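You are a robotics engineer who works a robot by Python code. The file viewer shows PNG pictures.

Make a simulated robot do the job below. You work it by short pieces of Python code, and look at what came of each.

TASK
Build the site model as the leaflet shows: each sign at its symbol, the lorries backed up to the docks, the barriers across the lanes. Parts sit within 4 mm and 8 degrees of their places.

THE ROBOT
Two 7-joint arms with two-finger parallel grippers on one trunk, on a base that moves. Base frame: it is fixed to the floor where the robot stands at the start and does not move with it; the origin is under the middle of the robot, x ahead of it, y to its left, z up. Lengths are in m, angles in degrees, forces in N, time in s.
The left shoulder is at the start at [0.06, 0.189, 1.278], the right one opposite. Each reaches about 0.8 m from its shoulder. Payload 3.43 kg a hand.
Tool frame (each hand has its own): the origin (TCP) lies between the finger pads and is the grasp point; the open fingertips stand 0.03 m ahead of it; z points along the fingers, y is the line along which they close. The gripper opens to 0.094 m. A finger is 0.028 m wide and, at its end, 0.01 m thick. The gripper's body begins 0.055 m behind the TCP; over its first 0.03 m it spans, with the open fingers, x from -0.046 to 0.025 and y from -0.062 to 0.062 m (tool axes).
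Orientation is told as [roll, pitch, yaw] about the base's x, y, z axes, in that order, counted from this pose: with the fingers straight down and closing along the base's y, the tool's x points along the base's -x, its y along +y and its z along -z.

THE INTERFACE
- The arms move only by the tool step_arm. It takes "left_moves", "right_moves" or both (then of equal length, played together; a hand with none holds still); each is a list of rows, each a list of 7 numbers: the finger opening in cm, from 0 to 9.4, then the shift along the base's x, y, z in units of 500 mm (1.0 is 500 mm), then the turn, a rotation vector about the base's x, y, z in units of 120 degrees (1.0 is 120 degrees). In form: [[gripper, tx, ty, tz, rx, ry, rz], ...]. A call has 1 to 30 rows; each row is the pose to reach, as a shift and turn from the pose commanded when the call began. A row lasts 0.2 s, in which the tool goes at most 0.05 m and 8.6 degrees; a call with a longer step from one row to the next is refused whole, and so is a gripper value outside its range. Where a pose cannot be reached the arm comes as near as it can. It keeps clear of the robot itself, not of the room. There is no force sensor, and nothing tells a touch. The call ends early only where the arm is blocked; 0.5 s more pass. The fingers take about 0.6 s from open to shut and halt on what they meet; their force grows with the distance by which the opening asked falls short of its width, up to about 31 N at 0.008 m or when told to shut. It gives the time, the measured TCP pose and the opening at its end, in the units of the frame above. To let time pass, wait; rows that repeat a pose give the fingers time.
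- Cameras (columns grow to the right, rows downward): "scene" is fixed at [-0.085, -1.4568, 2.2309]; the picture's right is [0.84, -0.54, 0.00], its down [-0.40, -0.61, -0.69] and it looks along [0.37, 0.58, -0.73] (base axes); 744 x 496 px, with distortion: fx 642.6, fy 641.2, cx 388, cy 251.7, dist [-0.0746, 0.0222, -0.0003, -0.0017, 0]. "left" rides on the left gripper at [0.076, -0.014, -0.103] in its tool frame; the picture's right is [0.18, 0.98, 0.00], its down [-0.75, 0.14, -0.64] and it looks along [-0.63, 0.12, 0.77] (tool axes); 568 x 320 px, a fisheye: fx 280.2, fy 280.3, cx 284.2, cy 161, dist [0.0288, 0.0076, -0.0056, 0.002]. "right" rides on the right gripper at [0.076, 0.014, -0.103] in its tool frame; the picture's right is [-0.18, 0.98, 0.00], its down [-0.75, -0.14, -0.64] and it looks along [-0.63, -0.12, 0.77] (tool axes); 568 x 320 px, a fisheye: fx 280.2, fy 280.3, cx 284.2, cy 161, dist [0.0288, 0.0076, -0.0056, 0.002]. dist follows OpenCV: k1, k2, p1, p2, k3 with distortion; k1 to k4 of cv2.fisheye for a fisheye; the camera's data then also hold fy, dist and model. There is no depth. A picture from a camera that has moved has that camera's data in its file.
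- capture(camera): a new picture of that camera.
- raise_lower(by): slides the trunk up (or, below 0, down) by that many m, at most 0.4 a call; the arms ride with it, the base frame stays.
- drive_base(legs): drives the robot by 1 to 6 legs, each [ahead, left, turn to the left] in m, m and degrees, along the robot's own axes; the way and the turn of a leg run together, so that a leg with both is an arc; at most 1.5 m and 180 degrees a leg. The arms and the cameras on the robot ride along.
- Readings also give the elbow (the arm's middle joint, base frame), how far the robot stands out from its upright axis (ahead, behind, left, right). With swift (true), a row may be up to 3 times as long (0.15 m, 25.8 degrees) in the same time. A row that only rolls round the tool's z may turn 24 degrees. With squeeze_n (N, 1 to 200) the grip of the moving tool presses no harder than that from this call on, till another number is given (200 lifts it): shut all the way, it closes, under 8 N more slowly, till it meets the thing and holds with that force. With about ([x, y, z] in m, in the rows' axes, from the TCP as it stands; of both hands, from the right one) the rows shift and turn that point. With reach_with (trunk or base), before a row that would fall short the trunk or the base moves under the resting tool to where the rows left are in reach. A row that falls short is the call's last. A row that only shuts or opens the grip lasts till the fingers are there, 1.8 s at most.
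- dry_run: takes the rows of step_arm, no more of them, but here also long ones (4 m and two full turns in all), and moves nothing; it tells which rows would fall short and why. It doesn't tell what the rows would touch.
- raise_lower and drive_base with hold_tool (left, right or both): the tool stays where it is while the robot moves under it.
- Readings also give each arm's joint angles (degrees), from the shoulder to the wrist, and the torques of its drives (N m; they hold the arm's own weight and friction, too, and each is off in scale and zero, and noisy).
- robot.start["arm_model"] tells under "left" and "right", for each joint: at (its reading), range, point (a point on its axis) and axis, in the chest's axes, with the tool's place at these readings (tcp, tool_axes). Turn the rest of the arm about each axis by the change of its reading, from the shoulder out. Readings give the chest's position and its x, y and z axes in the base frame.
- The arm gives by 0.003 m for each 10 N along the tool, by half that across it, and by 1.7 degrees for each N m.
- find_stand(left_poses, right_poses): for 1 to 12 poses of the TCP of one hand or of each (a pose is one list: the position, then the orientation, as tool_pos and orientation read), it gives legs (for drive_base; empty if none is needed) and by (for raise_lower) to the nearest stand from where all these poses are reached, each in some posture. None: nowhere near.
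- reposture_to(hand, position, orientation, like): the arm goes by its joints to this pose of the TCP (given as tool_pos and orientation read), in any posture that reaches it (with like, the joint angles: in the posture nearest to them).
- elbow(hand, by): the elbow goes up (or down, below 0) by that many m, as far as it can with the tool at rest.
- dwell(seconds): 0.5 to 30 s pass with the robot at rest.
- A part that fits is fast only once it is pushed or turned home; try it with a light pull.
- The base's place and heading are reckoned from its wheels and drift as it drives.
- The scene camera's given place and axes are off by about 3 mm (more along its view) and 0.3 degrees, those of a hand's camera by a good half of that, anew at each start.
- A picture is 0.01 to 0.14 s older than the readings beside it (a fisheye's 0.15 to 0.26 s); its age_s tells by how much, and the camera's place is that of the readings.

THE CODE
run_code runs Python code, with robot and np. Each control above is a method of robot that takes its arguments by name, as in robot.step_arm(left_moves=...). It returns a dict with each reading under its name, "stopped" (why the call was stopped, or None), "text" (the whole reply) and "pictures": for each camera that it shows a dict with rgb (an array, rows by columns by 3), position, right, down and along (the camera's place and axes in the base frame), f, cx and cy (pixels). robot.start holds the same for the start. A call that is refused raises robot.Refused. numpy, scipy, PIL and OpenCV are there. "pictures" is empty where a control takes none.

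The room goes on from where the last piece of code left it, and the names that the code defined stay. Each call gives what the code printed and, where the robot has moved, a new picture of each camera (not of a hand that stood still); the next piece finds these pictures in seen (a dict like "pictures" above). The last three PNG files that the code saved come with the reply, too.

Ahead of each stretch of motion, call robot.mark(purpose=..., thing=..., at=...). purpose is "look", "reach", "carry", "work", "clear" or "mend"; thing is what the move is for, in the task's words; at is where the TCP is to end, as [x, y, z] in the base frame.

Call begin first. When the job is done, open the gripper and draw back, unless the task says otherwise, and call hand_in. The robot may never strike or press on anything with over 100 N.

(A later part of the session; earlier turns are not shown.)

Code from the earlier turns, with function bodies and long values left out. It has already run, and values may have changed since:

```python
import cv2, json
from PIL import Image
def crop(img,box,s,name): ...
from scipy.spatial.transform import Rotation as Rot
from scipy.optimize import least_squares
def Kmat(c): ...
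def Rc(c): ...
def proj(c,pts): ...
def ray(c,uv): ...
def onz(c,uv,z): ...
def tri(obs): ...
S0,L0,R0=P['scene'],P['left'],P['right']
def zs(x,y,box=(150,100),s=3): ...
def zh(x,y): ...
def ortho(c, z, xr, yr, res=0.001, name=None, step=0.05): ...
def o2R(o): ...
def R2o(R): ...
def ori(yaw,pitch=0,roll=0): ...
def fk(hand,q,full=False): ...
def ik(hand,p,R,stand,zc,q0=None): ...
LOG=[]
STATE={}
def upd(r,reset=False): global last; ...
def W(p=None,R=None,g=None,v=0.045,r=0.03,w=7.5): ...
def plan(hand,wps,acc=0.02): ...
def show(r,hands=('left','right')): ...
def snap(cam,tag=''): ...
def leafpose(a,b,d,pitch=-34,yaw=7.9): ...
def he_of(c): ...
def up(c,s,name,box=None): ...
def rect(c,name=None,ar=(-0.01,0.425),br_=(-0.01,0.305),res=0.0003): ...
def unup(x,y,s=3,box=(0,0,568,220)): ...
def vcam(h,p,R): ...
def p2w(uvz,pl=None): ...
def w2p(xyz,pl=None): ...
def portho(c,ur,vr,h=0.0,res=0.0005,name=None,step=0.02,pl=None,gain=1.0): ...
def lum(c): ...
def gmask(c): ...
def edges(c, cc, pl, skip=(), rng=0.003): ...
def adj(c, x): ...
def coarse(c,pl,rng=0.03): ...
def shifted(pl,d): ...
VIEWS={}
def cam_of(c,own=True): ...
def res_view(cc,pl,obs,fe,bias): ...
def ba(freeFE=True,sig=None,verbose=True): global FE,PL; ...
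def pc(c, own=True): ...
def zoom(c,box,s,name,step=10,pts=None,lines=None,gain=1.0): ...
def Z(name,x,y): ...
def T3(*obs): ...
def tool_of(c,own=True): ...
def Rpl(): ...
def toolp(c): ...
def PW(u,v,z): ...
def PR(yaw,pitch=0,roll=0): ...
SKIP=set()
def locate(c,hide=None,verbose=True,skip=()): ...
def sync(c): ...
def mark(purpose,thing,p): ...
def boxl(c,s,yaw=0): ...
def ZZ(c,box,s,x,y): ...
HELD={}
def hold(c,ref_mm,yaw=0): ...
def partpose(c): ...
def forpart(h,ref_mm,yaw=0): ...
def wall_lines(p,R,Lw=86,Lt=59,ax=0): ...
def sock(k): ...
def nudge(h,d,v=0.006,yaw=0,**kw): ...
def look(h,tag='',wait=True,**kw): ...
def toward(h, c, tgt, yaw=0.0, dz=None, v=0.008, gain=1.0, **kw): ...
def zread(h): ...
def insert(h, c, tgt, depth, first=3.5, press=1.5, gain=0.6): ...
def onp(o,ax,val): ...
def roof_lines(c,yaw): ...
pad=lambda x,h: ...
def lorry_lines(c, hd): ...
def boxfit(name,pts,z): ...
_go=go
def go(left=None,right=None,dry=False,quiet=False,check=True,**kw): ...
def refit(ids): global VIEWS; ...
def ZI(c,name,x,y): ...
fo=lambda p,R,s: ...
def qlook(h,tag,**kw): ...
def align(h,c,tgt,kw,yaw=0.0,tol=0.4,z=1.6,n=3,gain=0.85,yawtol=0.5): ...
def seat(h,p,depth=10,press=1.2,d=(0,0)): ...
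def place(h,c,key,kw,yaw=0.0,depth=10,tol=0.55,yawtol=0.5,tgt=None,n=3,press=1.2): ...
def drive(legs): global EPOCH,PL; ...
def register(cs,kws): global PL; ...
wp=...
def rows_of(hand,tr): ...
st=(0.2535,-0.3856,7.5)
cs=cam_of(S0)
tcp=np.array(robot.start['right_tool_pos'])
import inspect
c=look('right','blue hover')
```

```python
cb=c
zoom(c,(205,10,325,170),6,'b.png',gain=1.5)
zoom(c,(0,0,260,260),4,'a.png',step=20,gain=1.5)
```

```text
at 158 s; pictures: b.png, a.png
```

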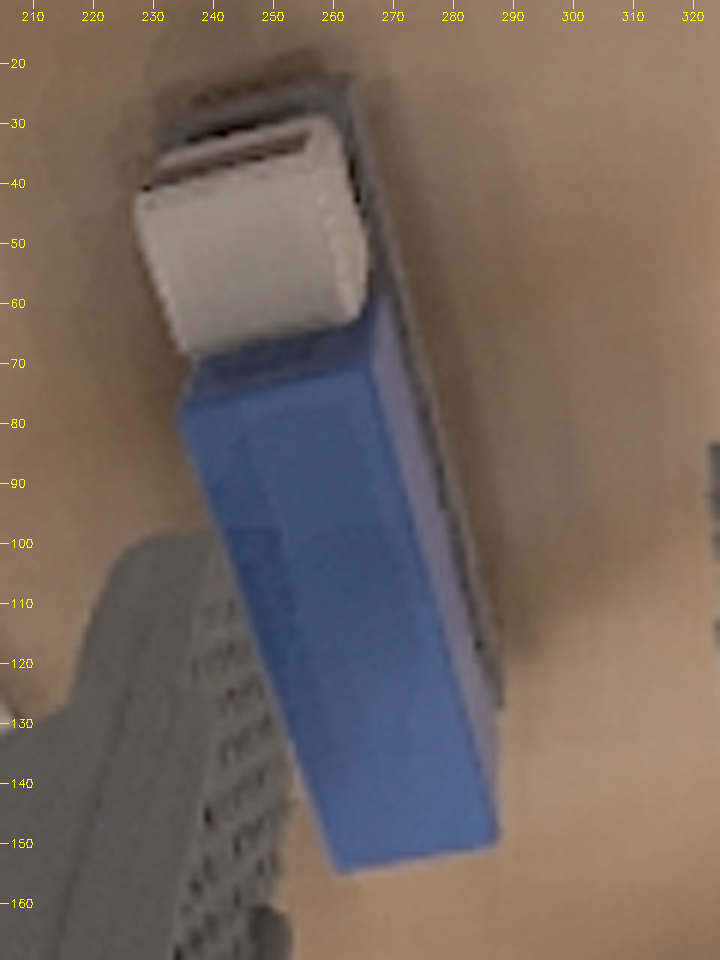

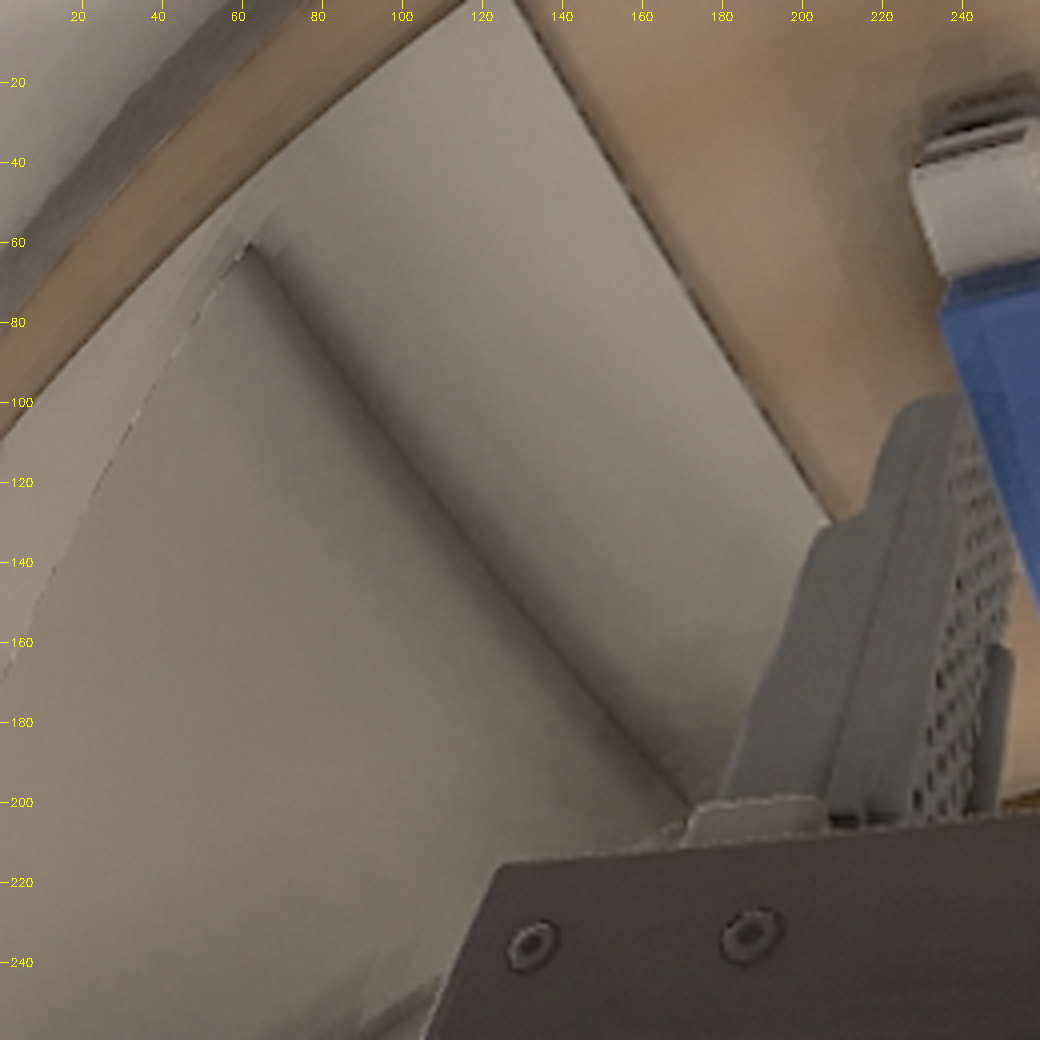

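```python
for z in (20,21,22): boxfit('b.png',[(179,408),(372,368),(337,874),(499,843)],z)
for z in (-13,-10,-7):
    print('base edge',z,onp(Z('a.png',515,3),2,z),onp(Z('a.png',830,520),2,z),'back',onp(Z('a.png',460,3),2,z),onp(Z('a.png',2,435),2,z))
    print('prop foot',onp(Z('a.png',250,245),2,z),onp(Z('a.png',690,803),2,z))
# the leaflet's side edge drawn in
L=[np.array([[186+0.575*(z+7),-451,z] for z in (-7,251)])/1000]
zoom(cb,(0,0,568,320),2,'a.png',step=40,lines=L,gain=1.5)
```

```text
box centre [ 265. -508.   20.] heading -9.03 len 60.2 w [19.6 19.6]
 box centre [ 265.6 -508.3   21. ] heading -9.02 len 59.9 w [19.5 19.5]
 box centre [ 266.1 -508.6   22. ] heading -9.02 len 59.5 w [19.4 19.4]
base edge -13 [ 371.13 -450.3   -13.  ] [ 253.94 -450.61  -13.  ] back [ 377.03 -440.82  -13.  ] [ 377.16 -243.8   -13.  ]
prop foot [ 365.76 -366.79  -13.  ] [ 192.36 -367.44  -13.  ]
base edge -10 [ 370.74 -451.96  -10.  ] [ 255.43 -452.26  -10.  ] back [ 376.54 -442.63  -10.  ] [ 376.67 -248.76  -10.  ]
prop foot [ 365.45 -369.79  -10.  ] [ 194.83 -370.43  -10.  ]
base edge -7 [ 370.35 -453.62   -7.  ] [ 256.91 -453.92   -7.  ] back [ 376.05 -444.44   -7.  ] [ 376.18 -253.73   -7.  ]
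prop foot [ 365.15 -372.78   -7.  ] [ 197.3  -373.41   -7.  ]
at 158 s; pictures: a.png
```

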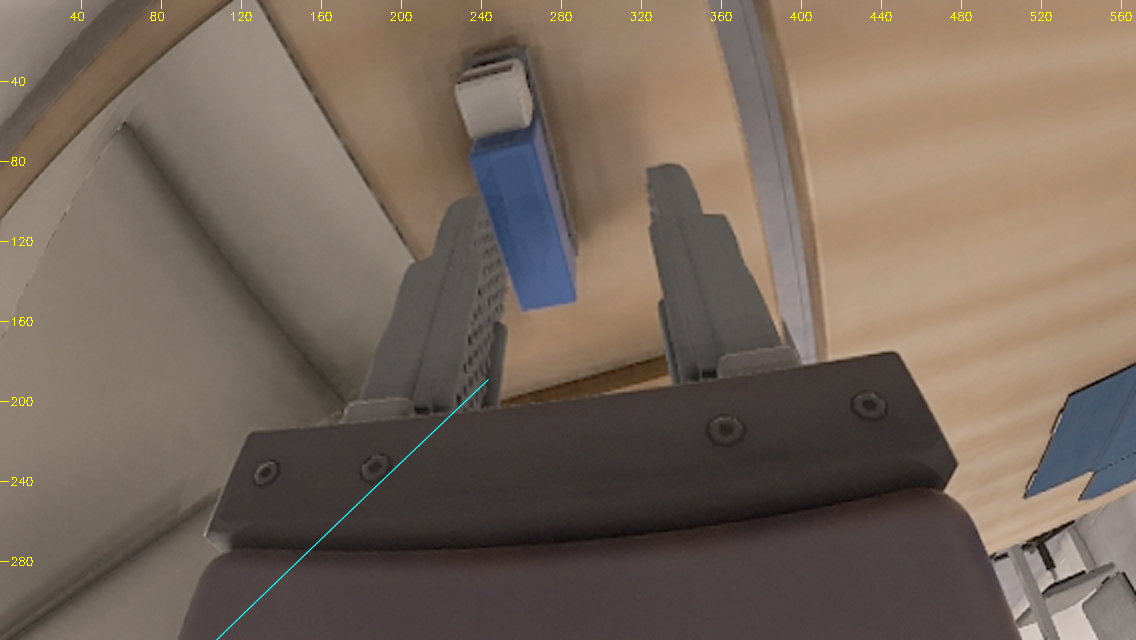

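```python
q,Rq=toolp(cb); cc=pc(cb)
o=Rq.T@(cc['position']-q)
for uv in [(124.5,216),(448,176),(103,267),(479,232),(87,319),(508,319)]:
    d=Rq.T@ray(cc,uv)[0]
    print(uv,'at z=-55',np.round((o+d*(-0.055-o[2])/d[2])*1000,1),'at x=25',np.round((o+d*(0.025-o[0])/d[0])*1000,1))
sc=seen['scene']; 
im=cv2.resize(sc['rgb'][215:365,470:620],None,fx=6,fy=6,interpolation=cv2.INTER_CUBIC); Image.fromarray(im).save('a.png')
```

```text
(124.5, 216) at z=-55 [ 24.5 -44.4 -55. ] at x=25 [ 25.  -43.8 -55.5]
(448, 176) at z=-55 [ 24.2  47.2 -55. ] at x=25 [ 25.   46.7 -55.7]
(103, 267) at z=-55 [ -7.  -80.1 -55. ] at x=25 [ 25.  -43.7 -73.2]
(479, 232) at z=-55 [ -7.9  68.4 -55. ] at x=25 [ 25.   46.9 -73.5]
(87, 319) at z=-55 [ -95.  -176.9  -55. ] at x=25 [ 25.  -42.5 -88. ]
(508, 319) at z=-55 [-196.7  181.7  -55. ] at x=25 [ 25.   45.  -93.2]
at 158 s; pictures: a.png
```

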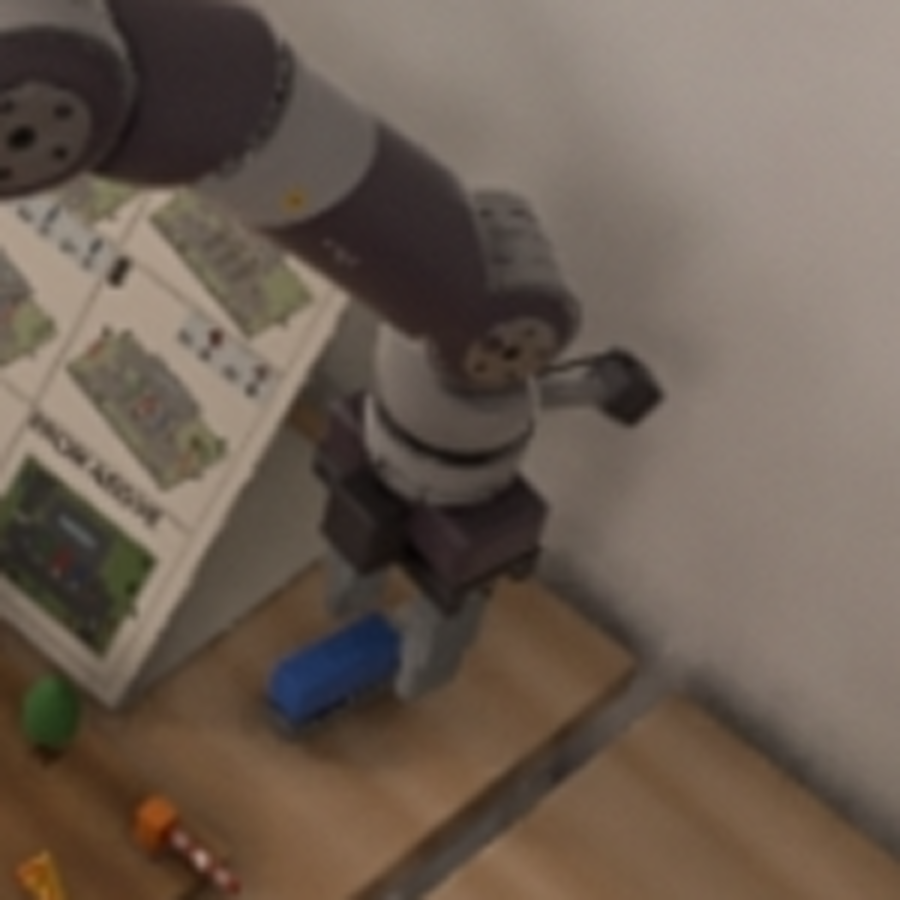

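```python
src=inspect.getsource(_go); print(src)
r=go(right=[W(PW(275,-511,62),PR(-189),v=0.015,r=0.008),W(PW(275,-510.6,38.5),v=0.012)])
c=look('right','blue around')
zoom(c,(170,0,380,200),5,'a.png',lines=lorry_lines((275.5,-509.9,-13),-9),gain=1.4)
```

```text
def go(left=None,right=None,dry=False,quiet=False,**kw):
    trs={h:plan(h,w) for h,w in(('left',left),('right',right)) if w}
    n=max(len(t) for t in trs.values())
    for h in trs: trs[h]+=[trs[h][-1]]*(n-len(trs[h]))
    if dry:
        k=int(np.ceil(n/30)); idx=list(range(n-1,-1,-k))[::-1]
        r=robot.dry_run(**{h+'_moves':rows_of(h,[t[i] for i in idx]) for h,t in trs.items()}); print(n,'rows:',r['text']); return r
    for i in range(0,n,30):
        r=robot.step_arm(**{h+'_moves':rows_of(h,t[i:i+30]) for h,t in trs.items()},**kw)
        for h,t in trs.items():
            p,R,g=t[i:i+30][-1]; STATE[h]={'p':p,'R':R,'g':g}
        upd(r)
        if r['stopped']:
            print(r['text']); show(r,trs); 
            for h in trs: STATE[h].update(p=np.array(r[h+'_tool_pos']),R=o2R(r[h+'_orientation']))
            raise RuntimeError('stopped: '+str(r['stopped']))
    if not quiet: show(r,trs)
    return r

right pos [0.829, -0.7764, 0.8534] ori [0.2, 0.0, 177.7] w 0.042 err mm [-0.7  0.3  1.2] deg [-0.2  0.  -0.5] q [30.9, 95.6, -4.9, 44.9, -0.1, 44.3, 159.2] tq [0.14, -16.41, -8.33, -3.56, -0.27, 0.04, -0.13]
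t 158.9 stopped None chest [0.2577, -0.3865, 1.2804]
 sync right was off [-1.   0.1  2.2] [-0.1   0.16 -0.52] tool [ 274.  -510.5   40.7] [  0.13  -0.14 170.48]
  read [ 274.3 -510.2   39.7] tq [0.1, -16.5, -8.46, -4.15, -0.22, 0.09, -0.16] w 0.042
at 159 s; pictures: scene, right, a.png
```

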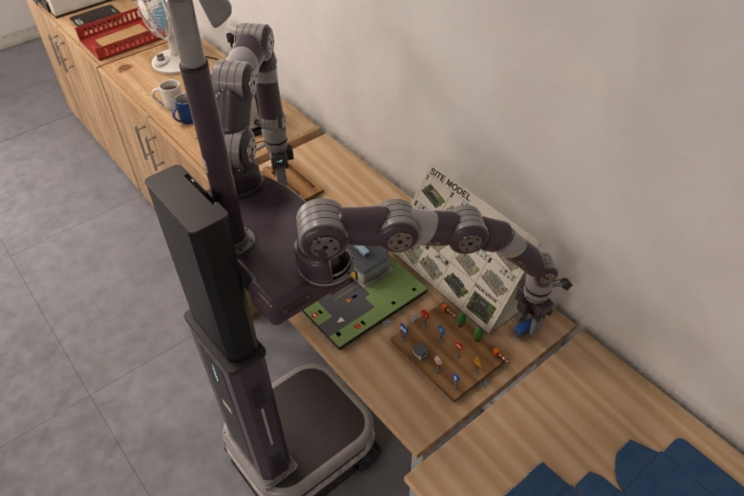

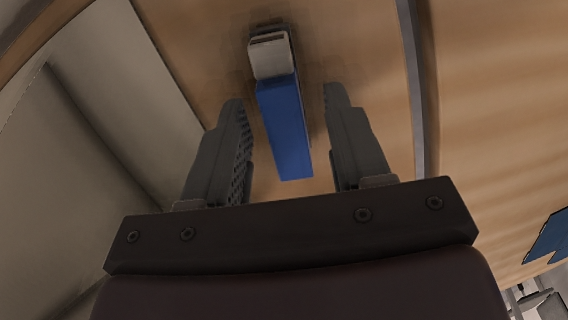

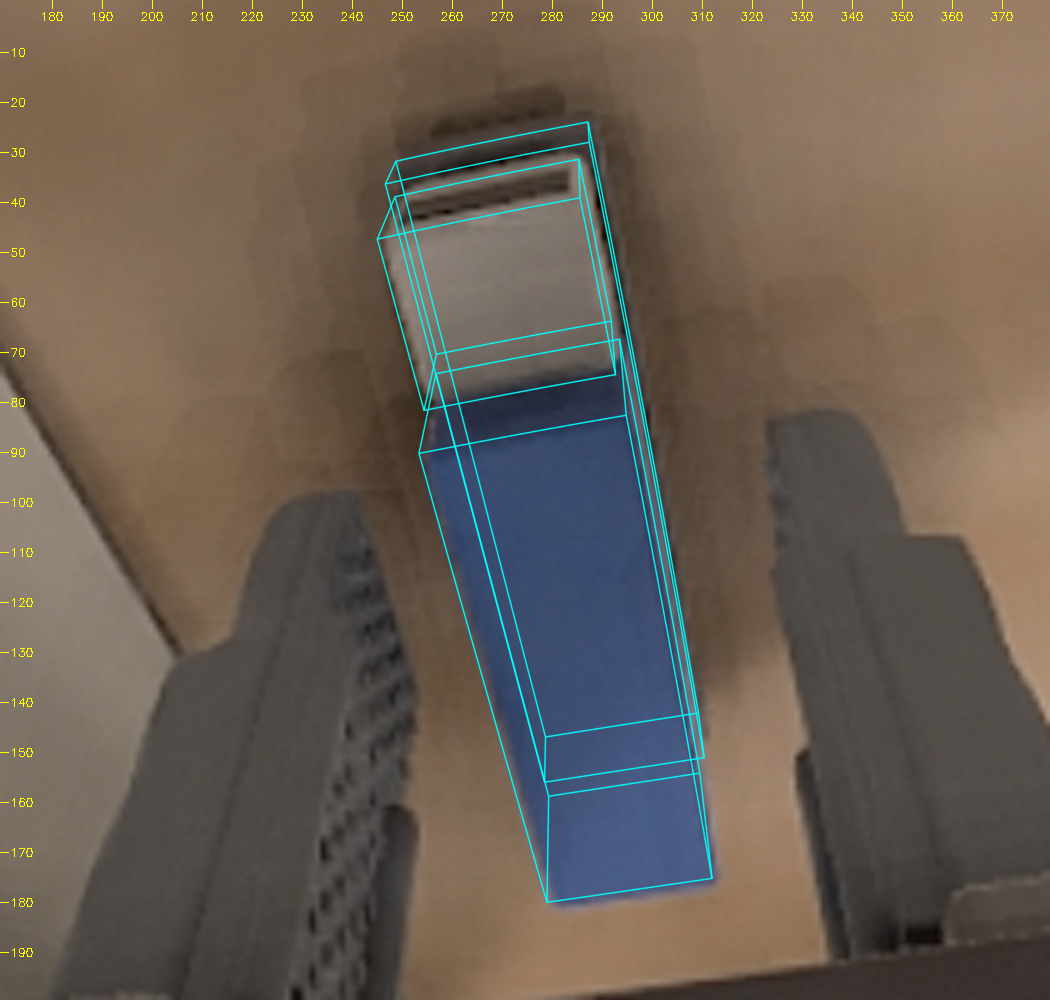

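```python
def grip(h,n=25):
    r=robot.step_arm(**{h+'_moves':[[0,0,0,0,0,0,0]]},squeeze_n=n); upd(r); STATE[h]['g']=0.0
    print(' grip',r['stopped'],'w',r[h+'_width'],'t',r['t']); return r
grip('right',25)
c=look('right','blue gripped'); cg=c
zoom(c,(225,10,335,190),6,'b.png',gain=1.6)
```

```text
grip None w 0.0192 t 161.3
 sync right was off [ 0.   1.7 -0.2] [ 0.43 -0.09  0.49] tool [ 274.  -508.7   40.5] [ -0.31  -0.13 170.97]
  read [ 274.6 -509.1   39. ] tq [-0.18, -16.41, -8.38, -3.84, -0.28, 0.12, -0.15] w 0.0192
at 162 s; pictures: scene, right, b.png
```

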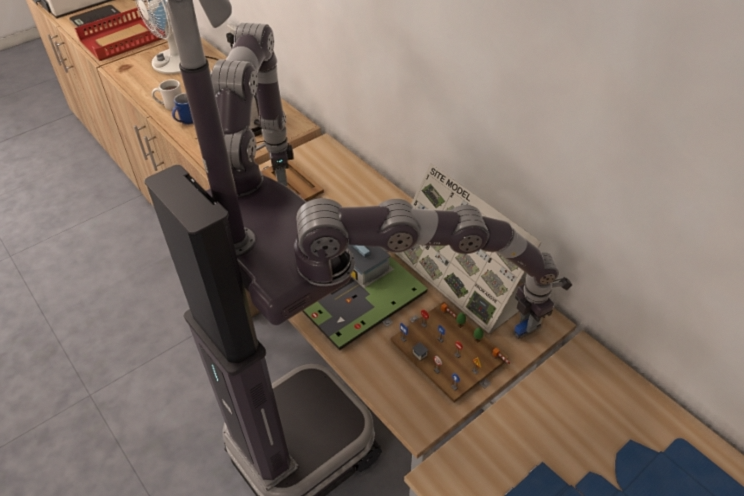

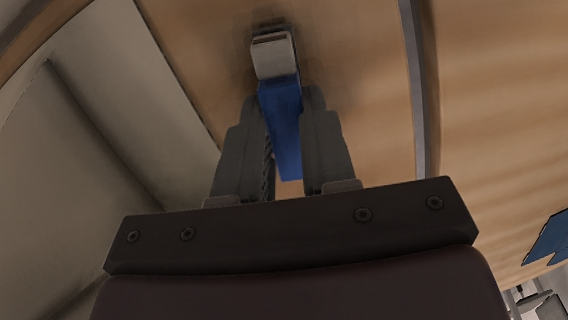

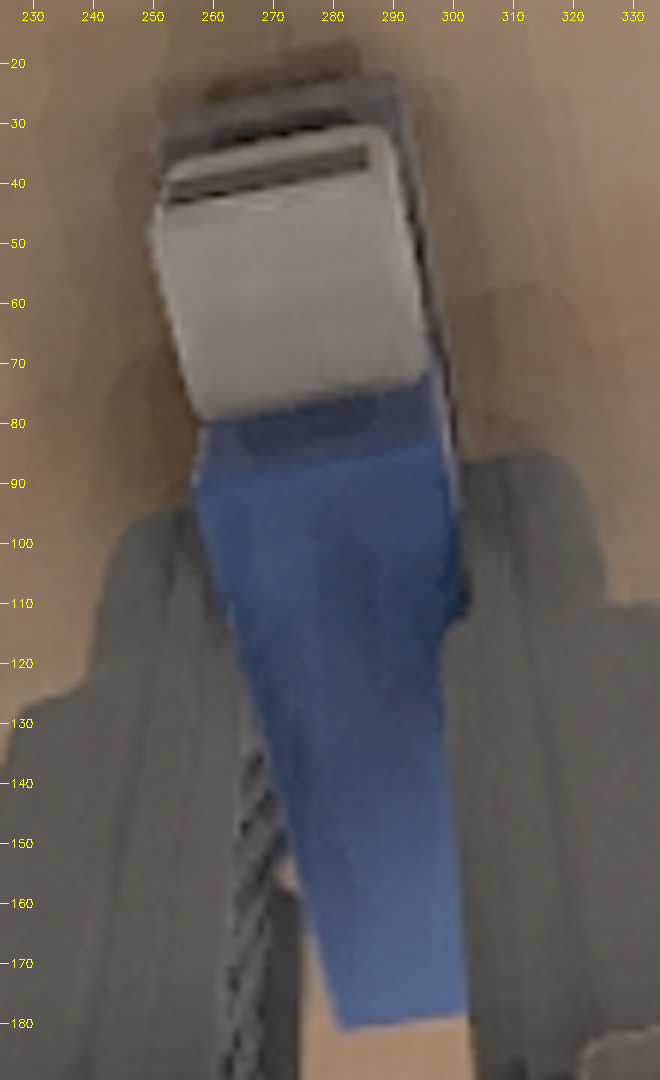

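```python
for z in (-13,):
    print('foot front',onp(Z('b.png',163,122),2,z),onp(Z('b.png',394,72),2,z))
print('box front',onp(Z('b.png',190,485),2,21),onp(Z('b.png',448,440),2,21),'rear left',onp(Z('b.png',336,1031),2,21))
q,Rq=toolp(cg)
HELD['right']['t']=np.array([0.0012,0.0012,0.0535])
p,R=partpose(cg)
zoom(cg,(225,10,335,190),6,'b.png',gain=1.6,lines=lorry_lines(p,R@Rot.from_euler('z',180,degrees=True).as_matrix()))
```

```text
foot front [ 317.88 -505.14  -13.  ] [ 315.06 -526.45  -13.  ]
box front [ 296.26 -502.36   21.  ] [ 293.11 -522.8    21.  ] rear left [ 236.12 -492.77   21.  ]
 part at [ 274.95 -509.77  -13.03] [ -0.27  -0.29 171.1 ]
at 162 s; pictures: b.png
```

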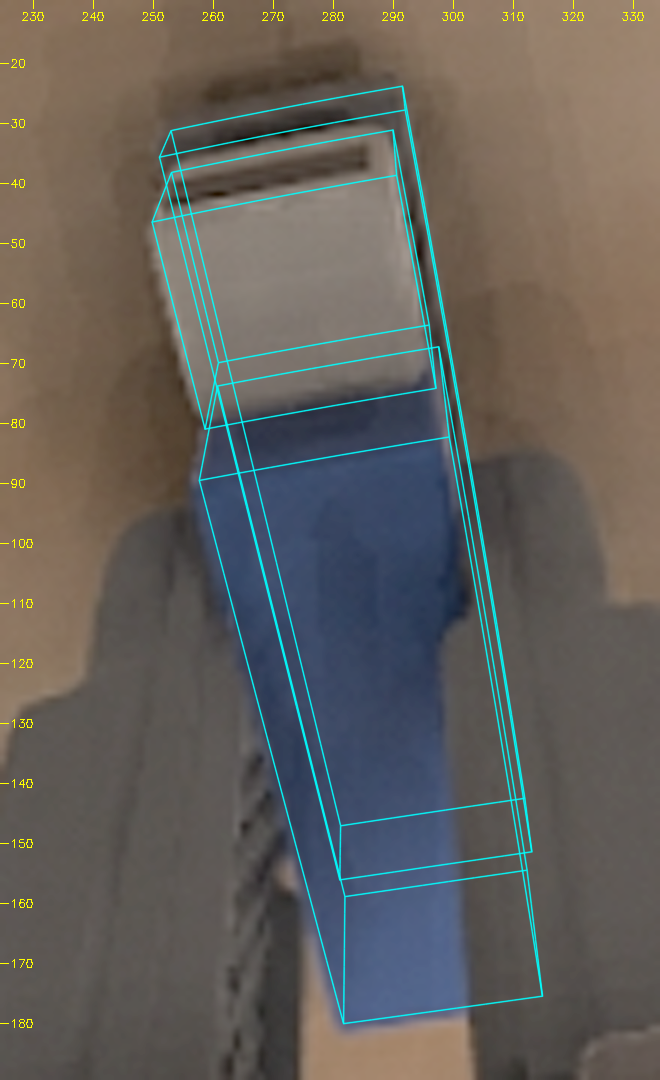

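```python
for c in LOG[-22:]: print(c['id'],c['cam'],c['tag'],c['rd'].get('right_width'),np.round(toolp(c)[0]*1000,1) if c['cam']!='scene' and c['id'] in VIEWS else '')
```

```text
78 left hover green 0.0188 [ -7.1 400.3 141.1]
79 right hover green 0.019 [-25.6  60.3  71.4]
80 left hover green 0.019 [ -7.1 402.2 140.9]
81 right near green 0.019 [-14.3  60.4  57.5]
82 left near green 0.019 [ -7.2 402.3 141. ]
83 right align 0.019 [-16.1  59.4  56.9]
84 right align 0.019 [-15.8  58.9  56.6]
85 right align 0.019 [-16.2  59.7  56.9]
86 right seat green 0.019 [-15.5  59.8  45.5]
87 right pre red 0.0395 [-106.2 -470.2   70.1]
88 right grip red 0.0191 
89 right hover red 0.0191 [-21.6   1.6  66.8]
90 left hover red 0.0191 [ -7.5 402.3 140.9]
91 right align 0.0191 [-16.2  -0.3  55.8]
92 right align 0.0191 [-16.   -0.2  56. ]
93 right seat 0.0191 [-15.3  -0.1  52.4]
94 right seat red 0.0191 [-15.5  -0.1  45.4]
95 right B 0.0357 [  7.5 -76.3 125.7]
96 left B 0.0357 [ 39.6 327.4 140.2]
97 right blue hover 0.042 [ 274.8 -526.2   72.6]
98 right blue around 0.042 [ 274.  -510.5   40.7]
99 right blue gripped 0.0192 [ 274.  -508.7   40.5]
at 162 s; pictures: none, as the robot has not moved
```

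```python
c=LOG[91]; q,Rq=toolp(c); p=(q+Rq@np.array([0.0102,0.001,0.0548]))*1000
F180=Rot.from_euler('z',180,degrees=True).as_matrix()
zoom(c,(225,0,335,180),6,'a.png',gain=1.6,lines=lorry_lines(p,Rq@HELD['right']['R']@F180))
zoom(c,(225,0,335,180),6,'c.png',gain=1.6)
```

```text
at 162 s; pictures: a.png, c.png
```

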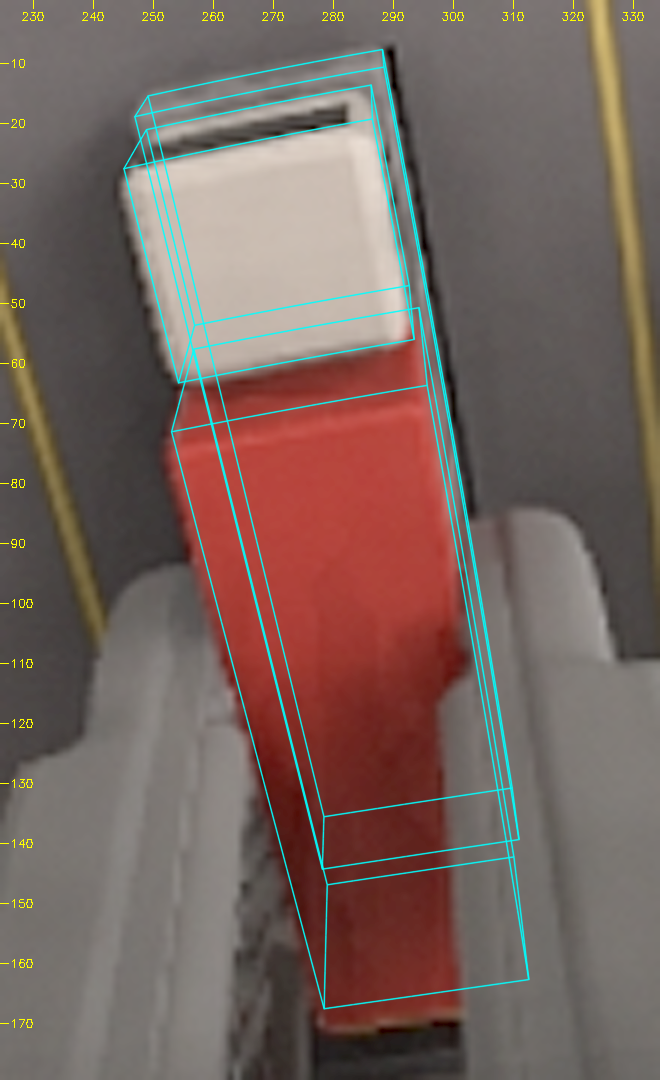

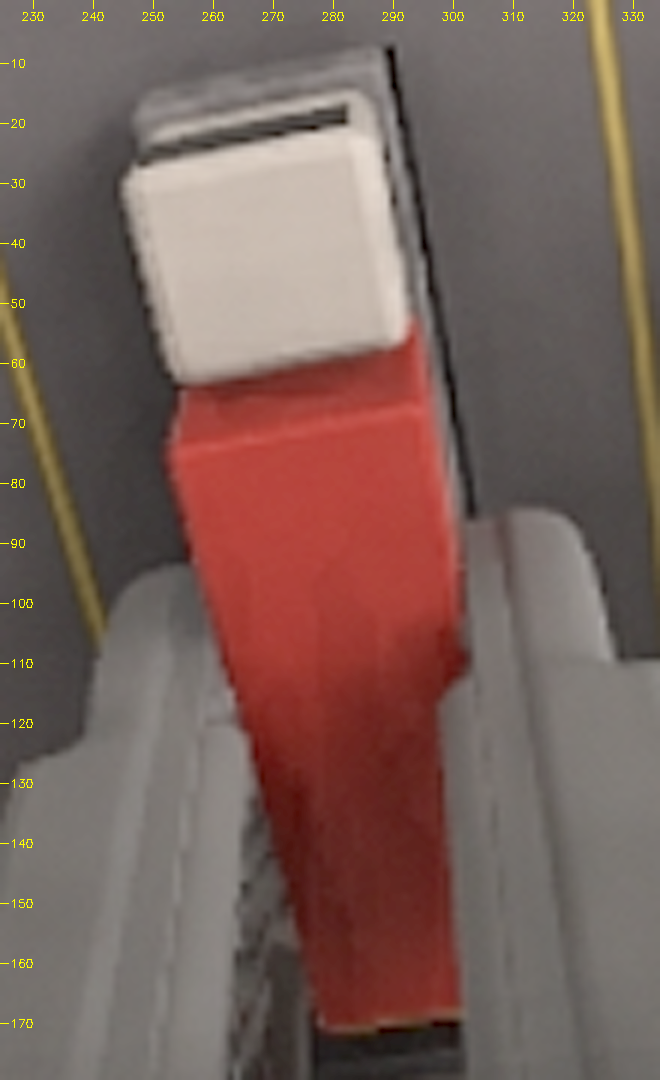

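```python
HELD['right']['t']=np.array([0.0022,0.0009,0.0538])
wp=[W(PW(273,-518,85),v=0.025,r=0.02),W(PW(170,-545,138),PR(-185),r=0.06,w=8),W(PW(50,-380,142),PR(-110),r=0.08,w=8),W(PW(-33,-85,130),PR(0),r=0.04,w=8),W(PW(-31,-60,100),r=0.02,v=0.03),W(PW(-29,-60,67),v=0.015)]
go(right=wp,dry=True)
mark('carry','blue lorry',PW(-23.8,-60,44))
r=go(right=wp)
LK=dict(hide=[[(245,10),(305,10),(325,185),(265,185)]],skip=['bay3'])
c=look('right','hover blue',**LK); p,R=partpose(c)
zoom(c,(215,0,345,200),5,'a.png',gain=1.4,lines=lorry_lines(p,R@F180)[:2]+sock('bay3'))
```

```text
32 rows: every row is in reach
right pos [0.4741, -0.3696, 0.8815] ori [0.0, 0.3, 6.8] w 0.0192 err mm [ 2.2 -2.1  0.8] deg [-0.   0.3 -0.4] q [-48.1, 25.2, 71.7, 86.9, -3.8, -3.7, 52.7] tq [-0.62, -8.32, -4.5, -0.47, -0.21, 0.25, -0.17]
t 170.5 stopped None chest [0.2559, -0.3858, 1.2677]
 locate 100 20 ['P', 'dock', 'stop', 'tree2', 'tri'] rms 0.07 [-0.8  0.6 -0. ] [0.06 0.02 0.06]
 sync right was off [ 1.6 -2.2 -0.1] [ 0.01  0.23 -0.39] tool [-27.4 -62.2  66.9] [ 0.01  0.23 -0.39]
  read [-27.1 -62.3  68. ] tq [-0.37, -8.07, -4.75, -0.38, -0.16, 0.17, -0.15] w 0.0192
 part at [-29.8  -61.24  13.14] [ 0.06  0.07 -0.26]
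at 171 s; pictures: scene, right, a.png
```

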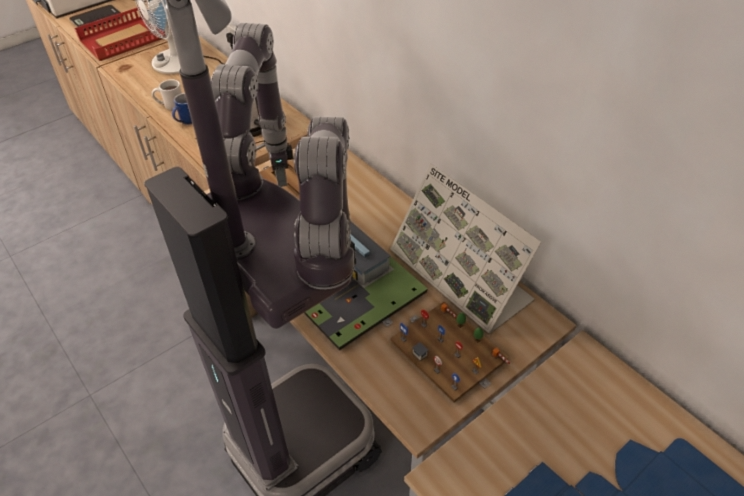

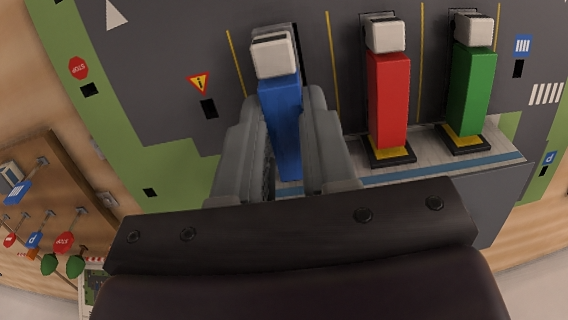

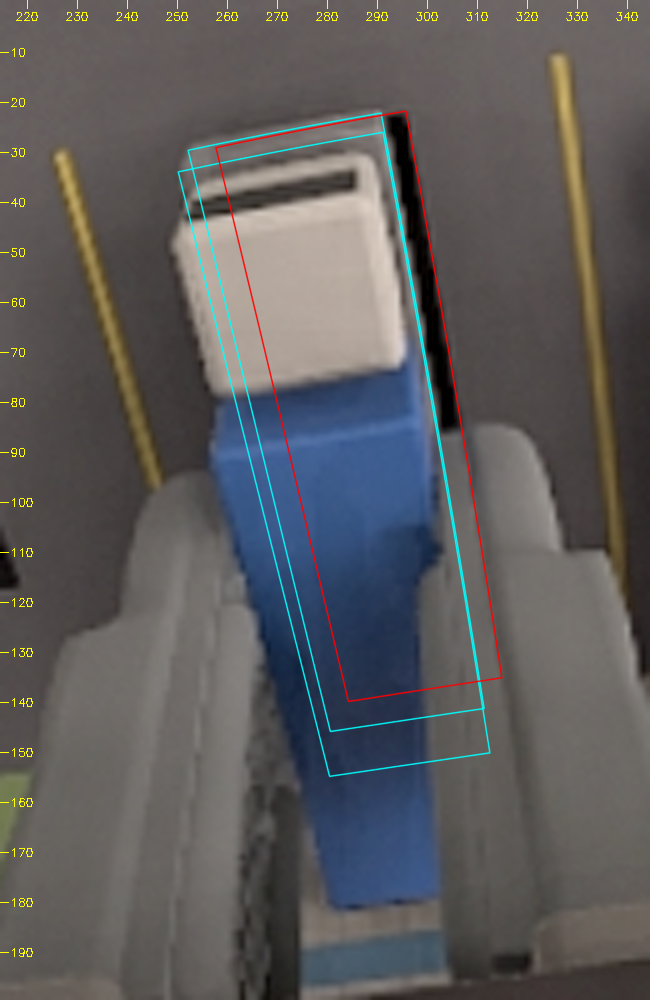

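```python
c,p=place('right',c,'bay3',LK,yawtol=0.5)
q,Rq=toolp(c)
zoom(c,(215,0,345,200),5,'a.png',gain=1.4,lines=sock('bay3'))
```

```text
move [  3.59   2.07 -11.14] 0.0
 [101] part [-27.36 -58.54   1.81] [ 0.05  0.07 -0.27] edges 19 rms 0.09 tq [0.05, -8.0, -4.82, 0.02, -0.25, 0.16]
 move [ 1.14 -0.44  0.  ] 0.0
 [102] part [-25.27 -59.54   1.49] [ 0.1   0.08 -0.24] edges 19 rms 0.07 tq [-0.09, -7.77, -4.5, -0.05, -0.18, 0.23]
 move [-0.64  0.41  0.  ] 0.0
 [103] part [-26.53 -59.68   1.76] [ 0.07  0.15 -0.27] edges 19 rms 0.06 tq [-0.06, -8.03, -4.37, -0.15, -0.24, 0.16]
 went -4.6 of -4.6 [0.75, -8.51, -4.04, -0.66, 0.97, 0.28, -0.48]
 total -11.5 of -11.8 [-1.8, -5.54, -3.5, -1.17, -0.13, -0.14, -0.11]
 [104] part [-26.05 -58.65  -8.48] [-0.17 -0.02 -0.2 ] edges 17 rms 0.06 tq [-0.83, -6.16, -3.85, -0.88, -0.1, -0.42]
at 176 s; pictures: scene, right, a.png
```

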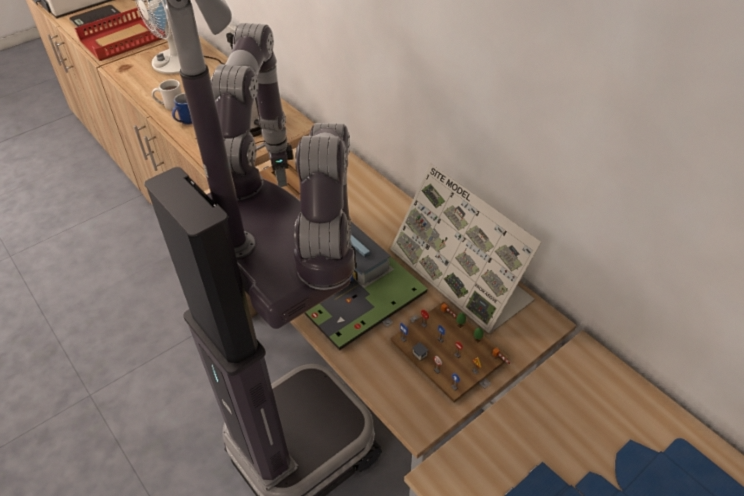

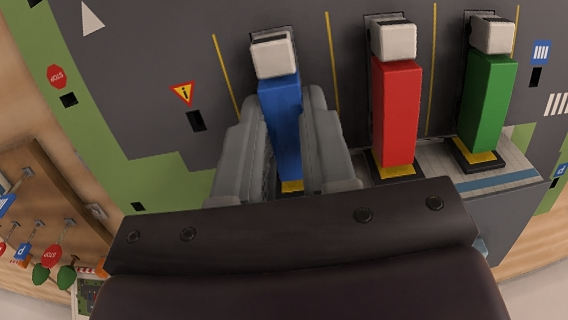

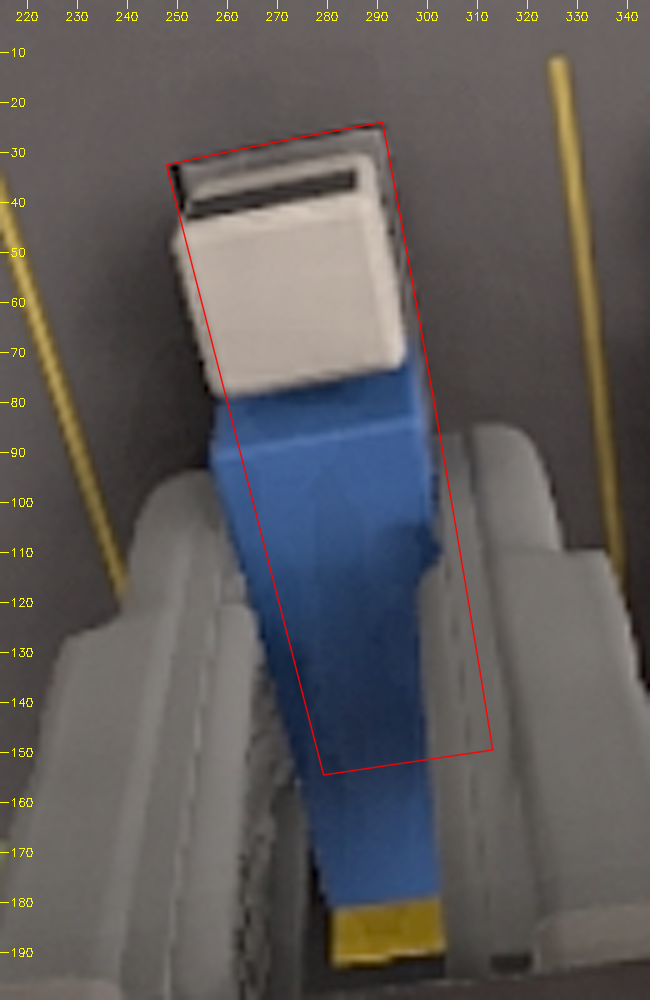

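```python
SKIP.add('bay3')
def release(h,g,thing,up=55):
    s=STATE[h]; mark('clear',thing,s['p']+[0,0,up/1000])
    r=go(**{h:[W(s['p']+[0,0,0.0008],g=g,v=0.004)]},quiet=True); print(' released',r[h+'_width']); 
    assert abs(r[h+'_width']*100-g)<0.6, r[h+'_width']
def here(h): return w2p(STATE[h]['p'])[0]*1000
release('right',3.4,'blue lorry')
a=here('right')
wp=[W(PW(a[0],a[1],105),v=0.03,r=0.025),W(PW(25,-230,130),PR(-50),r=0.08,w=8),W(PW(138.7,-385.7,120),PR(-90),g=4.4,r=0.025,w=8),W(PW(138.7,-385.7,82),v=0.02)]
mark('reach','tree',PW(138.7,-385.7,39))
r=go(right=wp)
c=look('right','tree A hover'); ca=c
def tree_lines(p,R=np.eye(3),zc=40.5,r=12,h=19):
    p=np.array(p,float); t=np.linspace(0,2*np.pi,25)
    ring=[(p+R@[r*np.cos(a),r*np.sin(a),zc])/1000 for a in t]
    return boxl(p+R@[0,0,5],(10.4,10.4,10),R)+[ring,[(p+R@[0,0,10])/1000,(p+R@[0,0,zc+h])/1000]]
zoom(c,(200,0,380,200),5,'a.png',gain=1.4,lines=tree_lines((138.7,-385.7,-9.5)))
zoom(c,(0,0,568,320),2,'b.png',gain=1.4,step=40)
```

```text
released 0.034
right pos [0.678, -0.6697, 0.8935] ori [0.2, 0.2, -82.9] w 0.0442 err mm [-0.9  0.1 -2.2] deg [ 0.2 -0.2 -0.1] q [24.8, 63.1, 6.7, 107.2, 5.8, 2.8, 60.0] tq [0.02, -12.95, -5.52, -0.67, -0.13, 0.13, -0.19]
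t 182.9 stopped None chest [0.2571, -0.3866, 1.2734]
 sync right was off [ 0.4  0.1 -2.8] [-0.04 -0.22 -0.12] tool [ 139.1 -385.6   79.2] [  0.22  -0.04 -90.12]
  read [ 137.8 -385.6   79.9] tq [0.2, -12.25, -5.57, -0.74, -0.29, 0.18, -0.12] w 0.0442
at 183 s; pictures: scene, right, a.png, b.png
```

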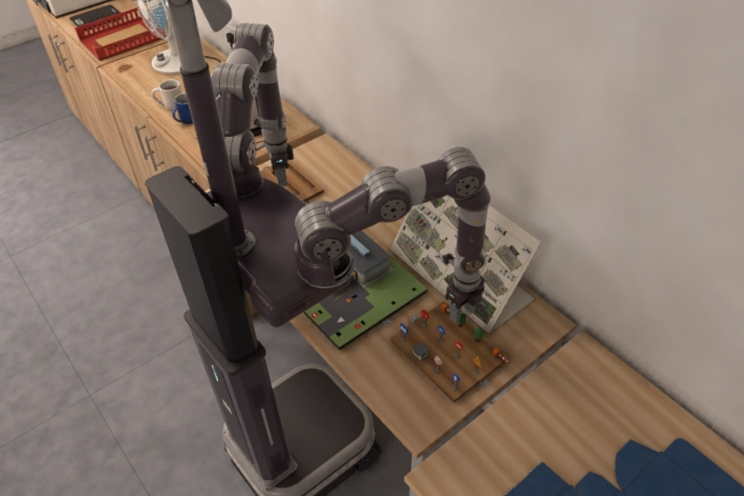

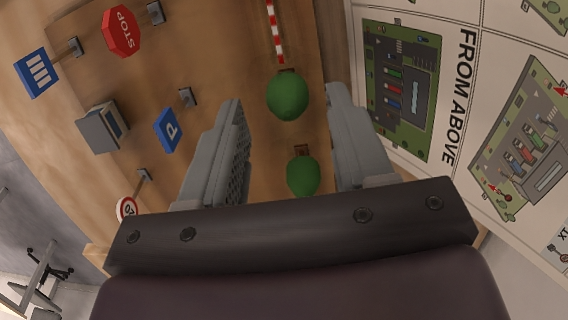

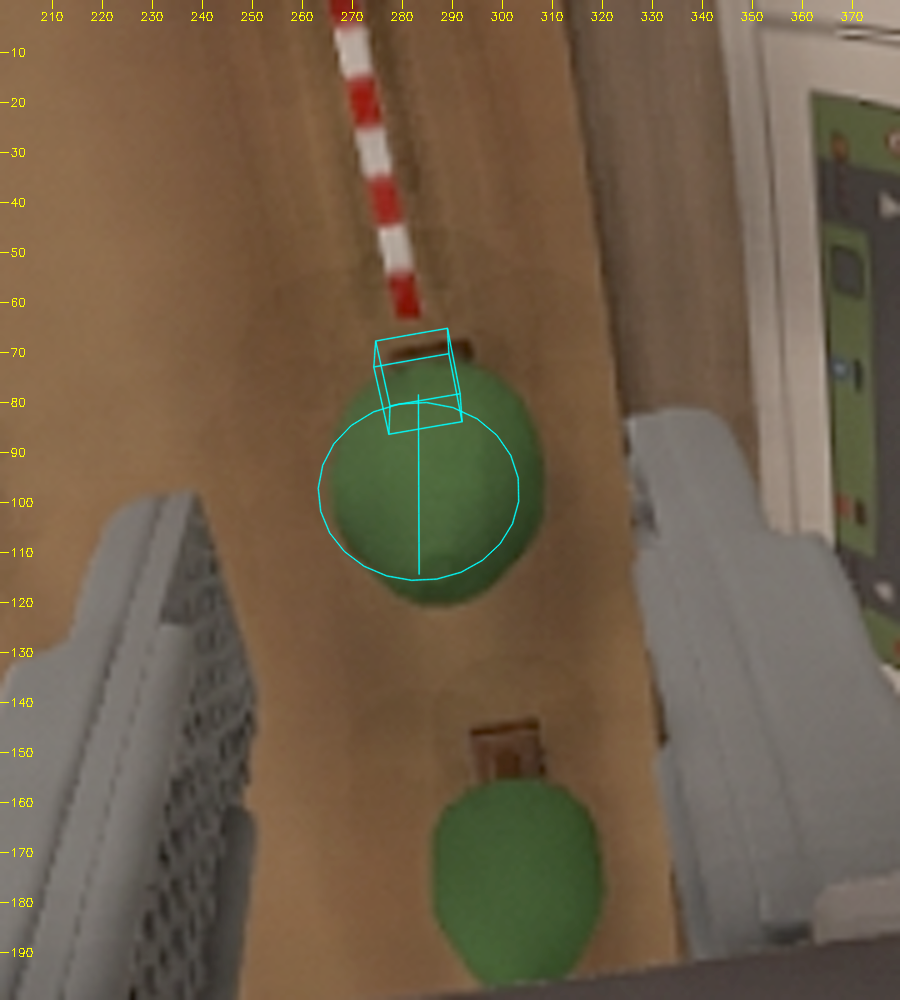

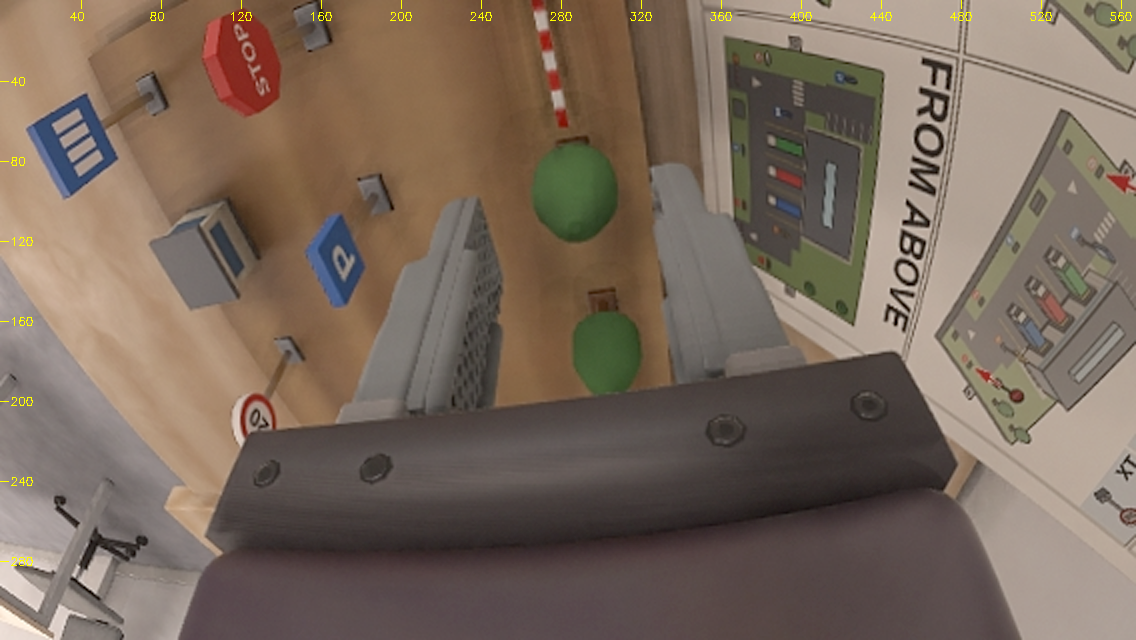

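```python
def green_contour(c,seed,box=45,S=4):
    x0,y0=max(0,seed[0]-box),max(0,seed[1]-box); im=c['rgb'][y0:seed[1]+box,x0:seed[0]+box].astype(np.float32)
    im=cv2.resize(im,None,fx=S,fy=S,interpolation=cv2.INTER_CUBIC)
    g=(im[...,1]-im[...,0])/(im.sum(2)+20)
    m=(g>0.0).astype(np.uint8); n,lab=cv2.connectedComponents(m); m=(lab==lab[(seed[1]-y0)*S,(seed[0]-x0)*S]).astype(np.uint8)
    ct=max(cv2.findContours(m,cv2.RETR_EXTERNAL,cv2.CHAIN_APPROX_NONE)[0],key=len)[::6,0,:].astype(float)
    return (ct+0.5)/S-0.5+[x0,y0]
def ell_res(cc,uv,cen,r,h,R=np.eye(3)):
    d=ray(cc,uv)@R/np.array([r,r,h]); o=((cc['position']*1000-cen)@R)/np.array([r,r,h]); d/=np.linalg.norm(d,axis=1)[:,None]
    return (np.linalg.norm(o-(d@o)[:,None]*d,axis=1)-1)*r
cc=pc(ca); A=green_contour(ca,(287,97)); B=green_contour(ca,(303,175)); B=B[B[:,1]<190]
zoom(ca,(255,55,335,200),7,'b.png',gain=1.6)
for zc in (28,31,34):
    f=lambda x:np.r_[ell_res(cc,A,np.array([x[0],x[1],zc]),x[4],x[5]),ell_res(cc,B,np.array([x[2],x[3],zc]),x[4],x[5])]
    s=least_squares(f,[139,-386,139,-452,12,19],loss='soft_l1',f_scale=0.3); print(zc,np.round(s.x,2),np.round(np.std(s.fun),2))
```

```text
28 [ 141.06 -385.02  140.9  -452.77   12.76   19.87] 0.32
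31 [ 141.29 -383.55  141.14 -449.97   12.51   19.47] 0.32
34 [ 141.52 -382.09  141.37 -447.17   12.27   19.08] 0.31
at 183 s; pictures: b.png
```

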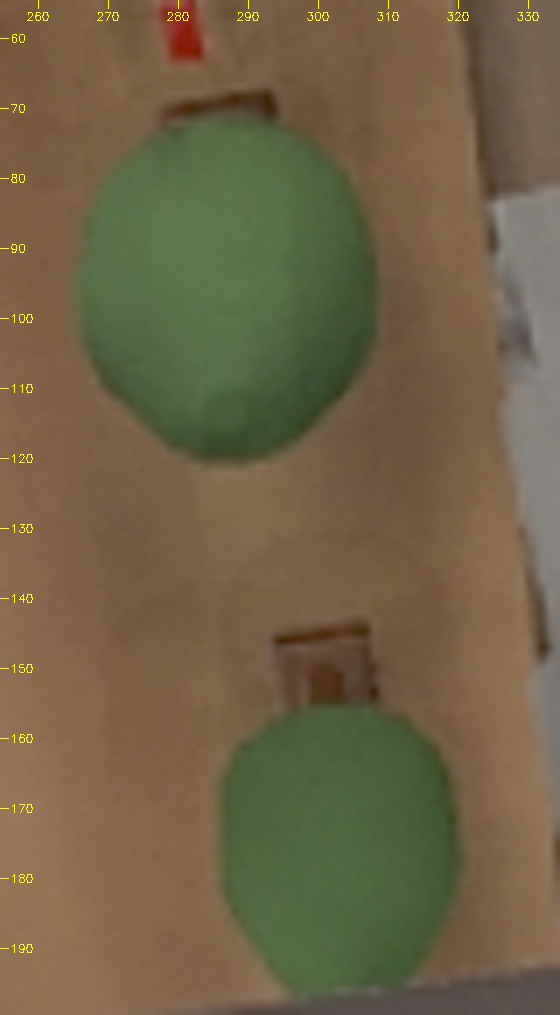

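```python
print('A gap',onp(Z('b.png',162,104),2,-4),onp(Z('b.png',274,90),2,-4))
print('B gap',onp(Z('b.png',273,636),2,-4),onp(Z('b.png',368,622),2,-4),'foot top',onp(Z('b.png',277,647),2,0),onp(Z('b.png',369,636),2,0))
for z in(44,47,50): print('tip',onp(Z('b.png',226,412),2,z))
# profile as a lathe body about a vertical axis
def lathe_res(cc,uv,cen,zs_,rs):
    d=ray(cc,uv); o=cc['position']*1000; zz=np.linspace(zs_[0],zs_[-1],120); rr=np.interp(zz,zs_,rs)
    t=(zz[None,:]-o[2])/d[:,2:3]; xy=o[:2]+t[...,None]*d[:,None,:2]
    return (np.linalg.norm(xy-np.array(cen),axis=2)-rr).min(1)
zs_=np.array([8,12,16,20,25,30,35,40,44,48.]); r0=np.array([3,8,11,12.3,12.7,12.3,11,8.5,6,2.])
f=lambda x:np.r_[lathe_res(cc,A,x[0:2],zs_,x[4:]),lathe_res(cc,B,x[2:4],zs_,x[4:]),0.1*(x[4:]-r0),0.3*np.diff(x[4:],2),3*(x[1]-x[3]-66),3*(x[1]+385.7)]
s=least_squares(f,np.r_[141,-385.7,141,-451.7,r0],loss='soft_l1',f_scale=0.3); print(np.round(s.x[:4],1),list(zip(zs_,np.round(s.x[4:],1))),np.round(np.std(s.fun),2))
```

```text
A gap [ 135.9  -380.14   -4.  ] [ 147.07 -380.72   -4.  ]
B gap [ 135.67 -447.43   -4.  ] [ 146.98 -447.48   -4.  ] foot top [ 136.24 -446.12    0.  ] [ 146.95 -446.53    0.  ]
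tip [ 140.13 -388.9    44.  ]
tip [ 140.41 -387.17   47.  ]
tip [ 140.69 -385.45   50.  ]
[ 141.  -385.7  141.  -452.3] [(np.float64(8.0), np.float64(2.9)), (np.float64(12.0), np.float64(6.1)), (np.float64(16.0), np.float64(9.3)), (np.float64(20.0), np.float64(12.4)), (np.float64(25.0), np.float64(12.5)), (np.float64(30.0), np.float64(12.7)), (np.float64(35.0), np.float64(11.7)), (np.float64(40.0), np.float64(9.6)), (np.float64(44.0), np.float64(7.8)), (np.float64(48.0), np.float64(5.3))] 0.22
at 183 s; pictures: none, as the robot has not moved
```

```python
r=go(right=[W(PW(141.2,-386,62),PR(-90),v=0.02,r=0.008),W(PW(141.2,-386,36.3),g=3.8,v=0.012)])
print(w2p(last['right_tool_pos'])[0]*1000)
grip('right',18)
c=look('right','tree A grip'); cg=c
zoom(c,(230,50,340,190),7,'b.png',gain=1.6)
```

```text
right pos [0.6803, -0.6703, 0.8496] ori [0.1, 0.1, -82.6] w 0.0378 err mm [-1.1 -0.5 -0.4] deg [ 0.1 -0.1  0.2] q [24.7, 70.6, 7.3, 100.6, 5.8, 1.4, 59.8] tq [0.02, -12.38, -5.73, -0.8, -0.29, 0.19, -0.14]
t 184.9 stopped None chest [0.2569, -0.3865, 1.2734]
[ 140.0261 -386.4044   35.9333]
 grip None w 0.0256 t 185.8
 sync right was off [-0.5  0.5  1.6] [-0.01 -0.04  0.34] tool [ 140.7 -385.5   37.9] [  0.04  -0.01 -89.66]
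  read [ 140.6 -386.2   36.1] tq [-0.17, -12.17, -4.84, -0.28, -0.23, 0.2, -0.14] w 0.0256
at 186 s; pictures: scene, right, b.png
```

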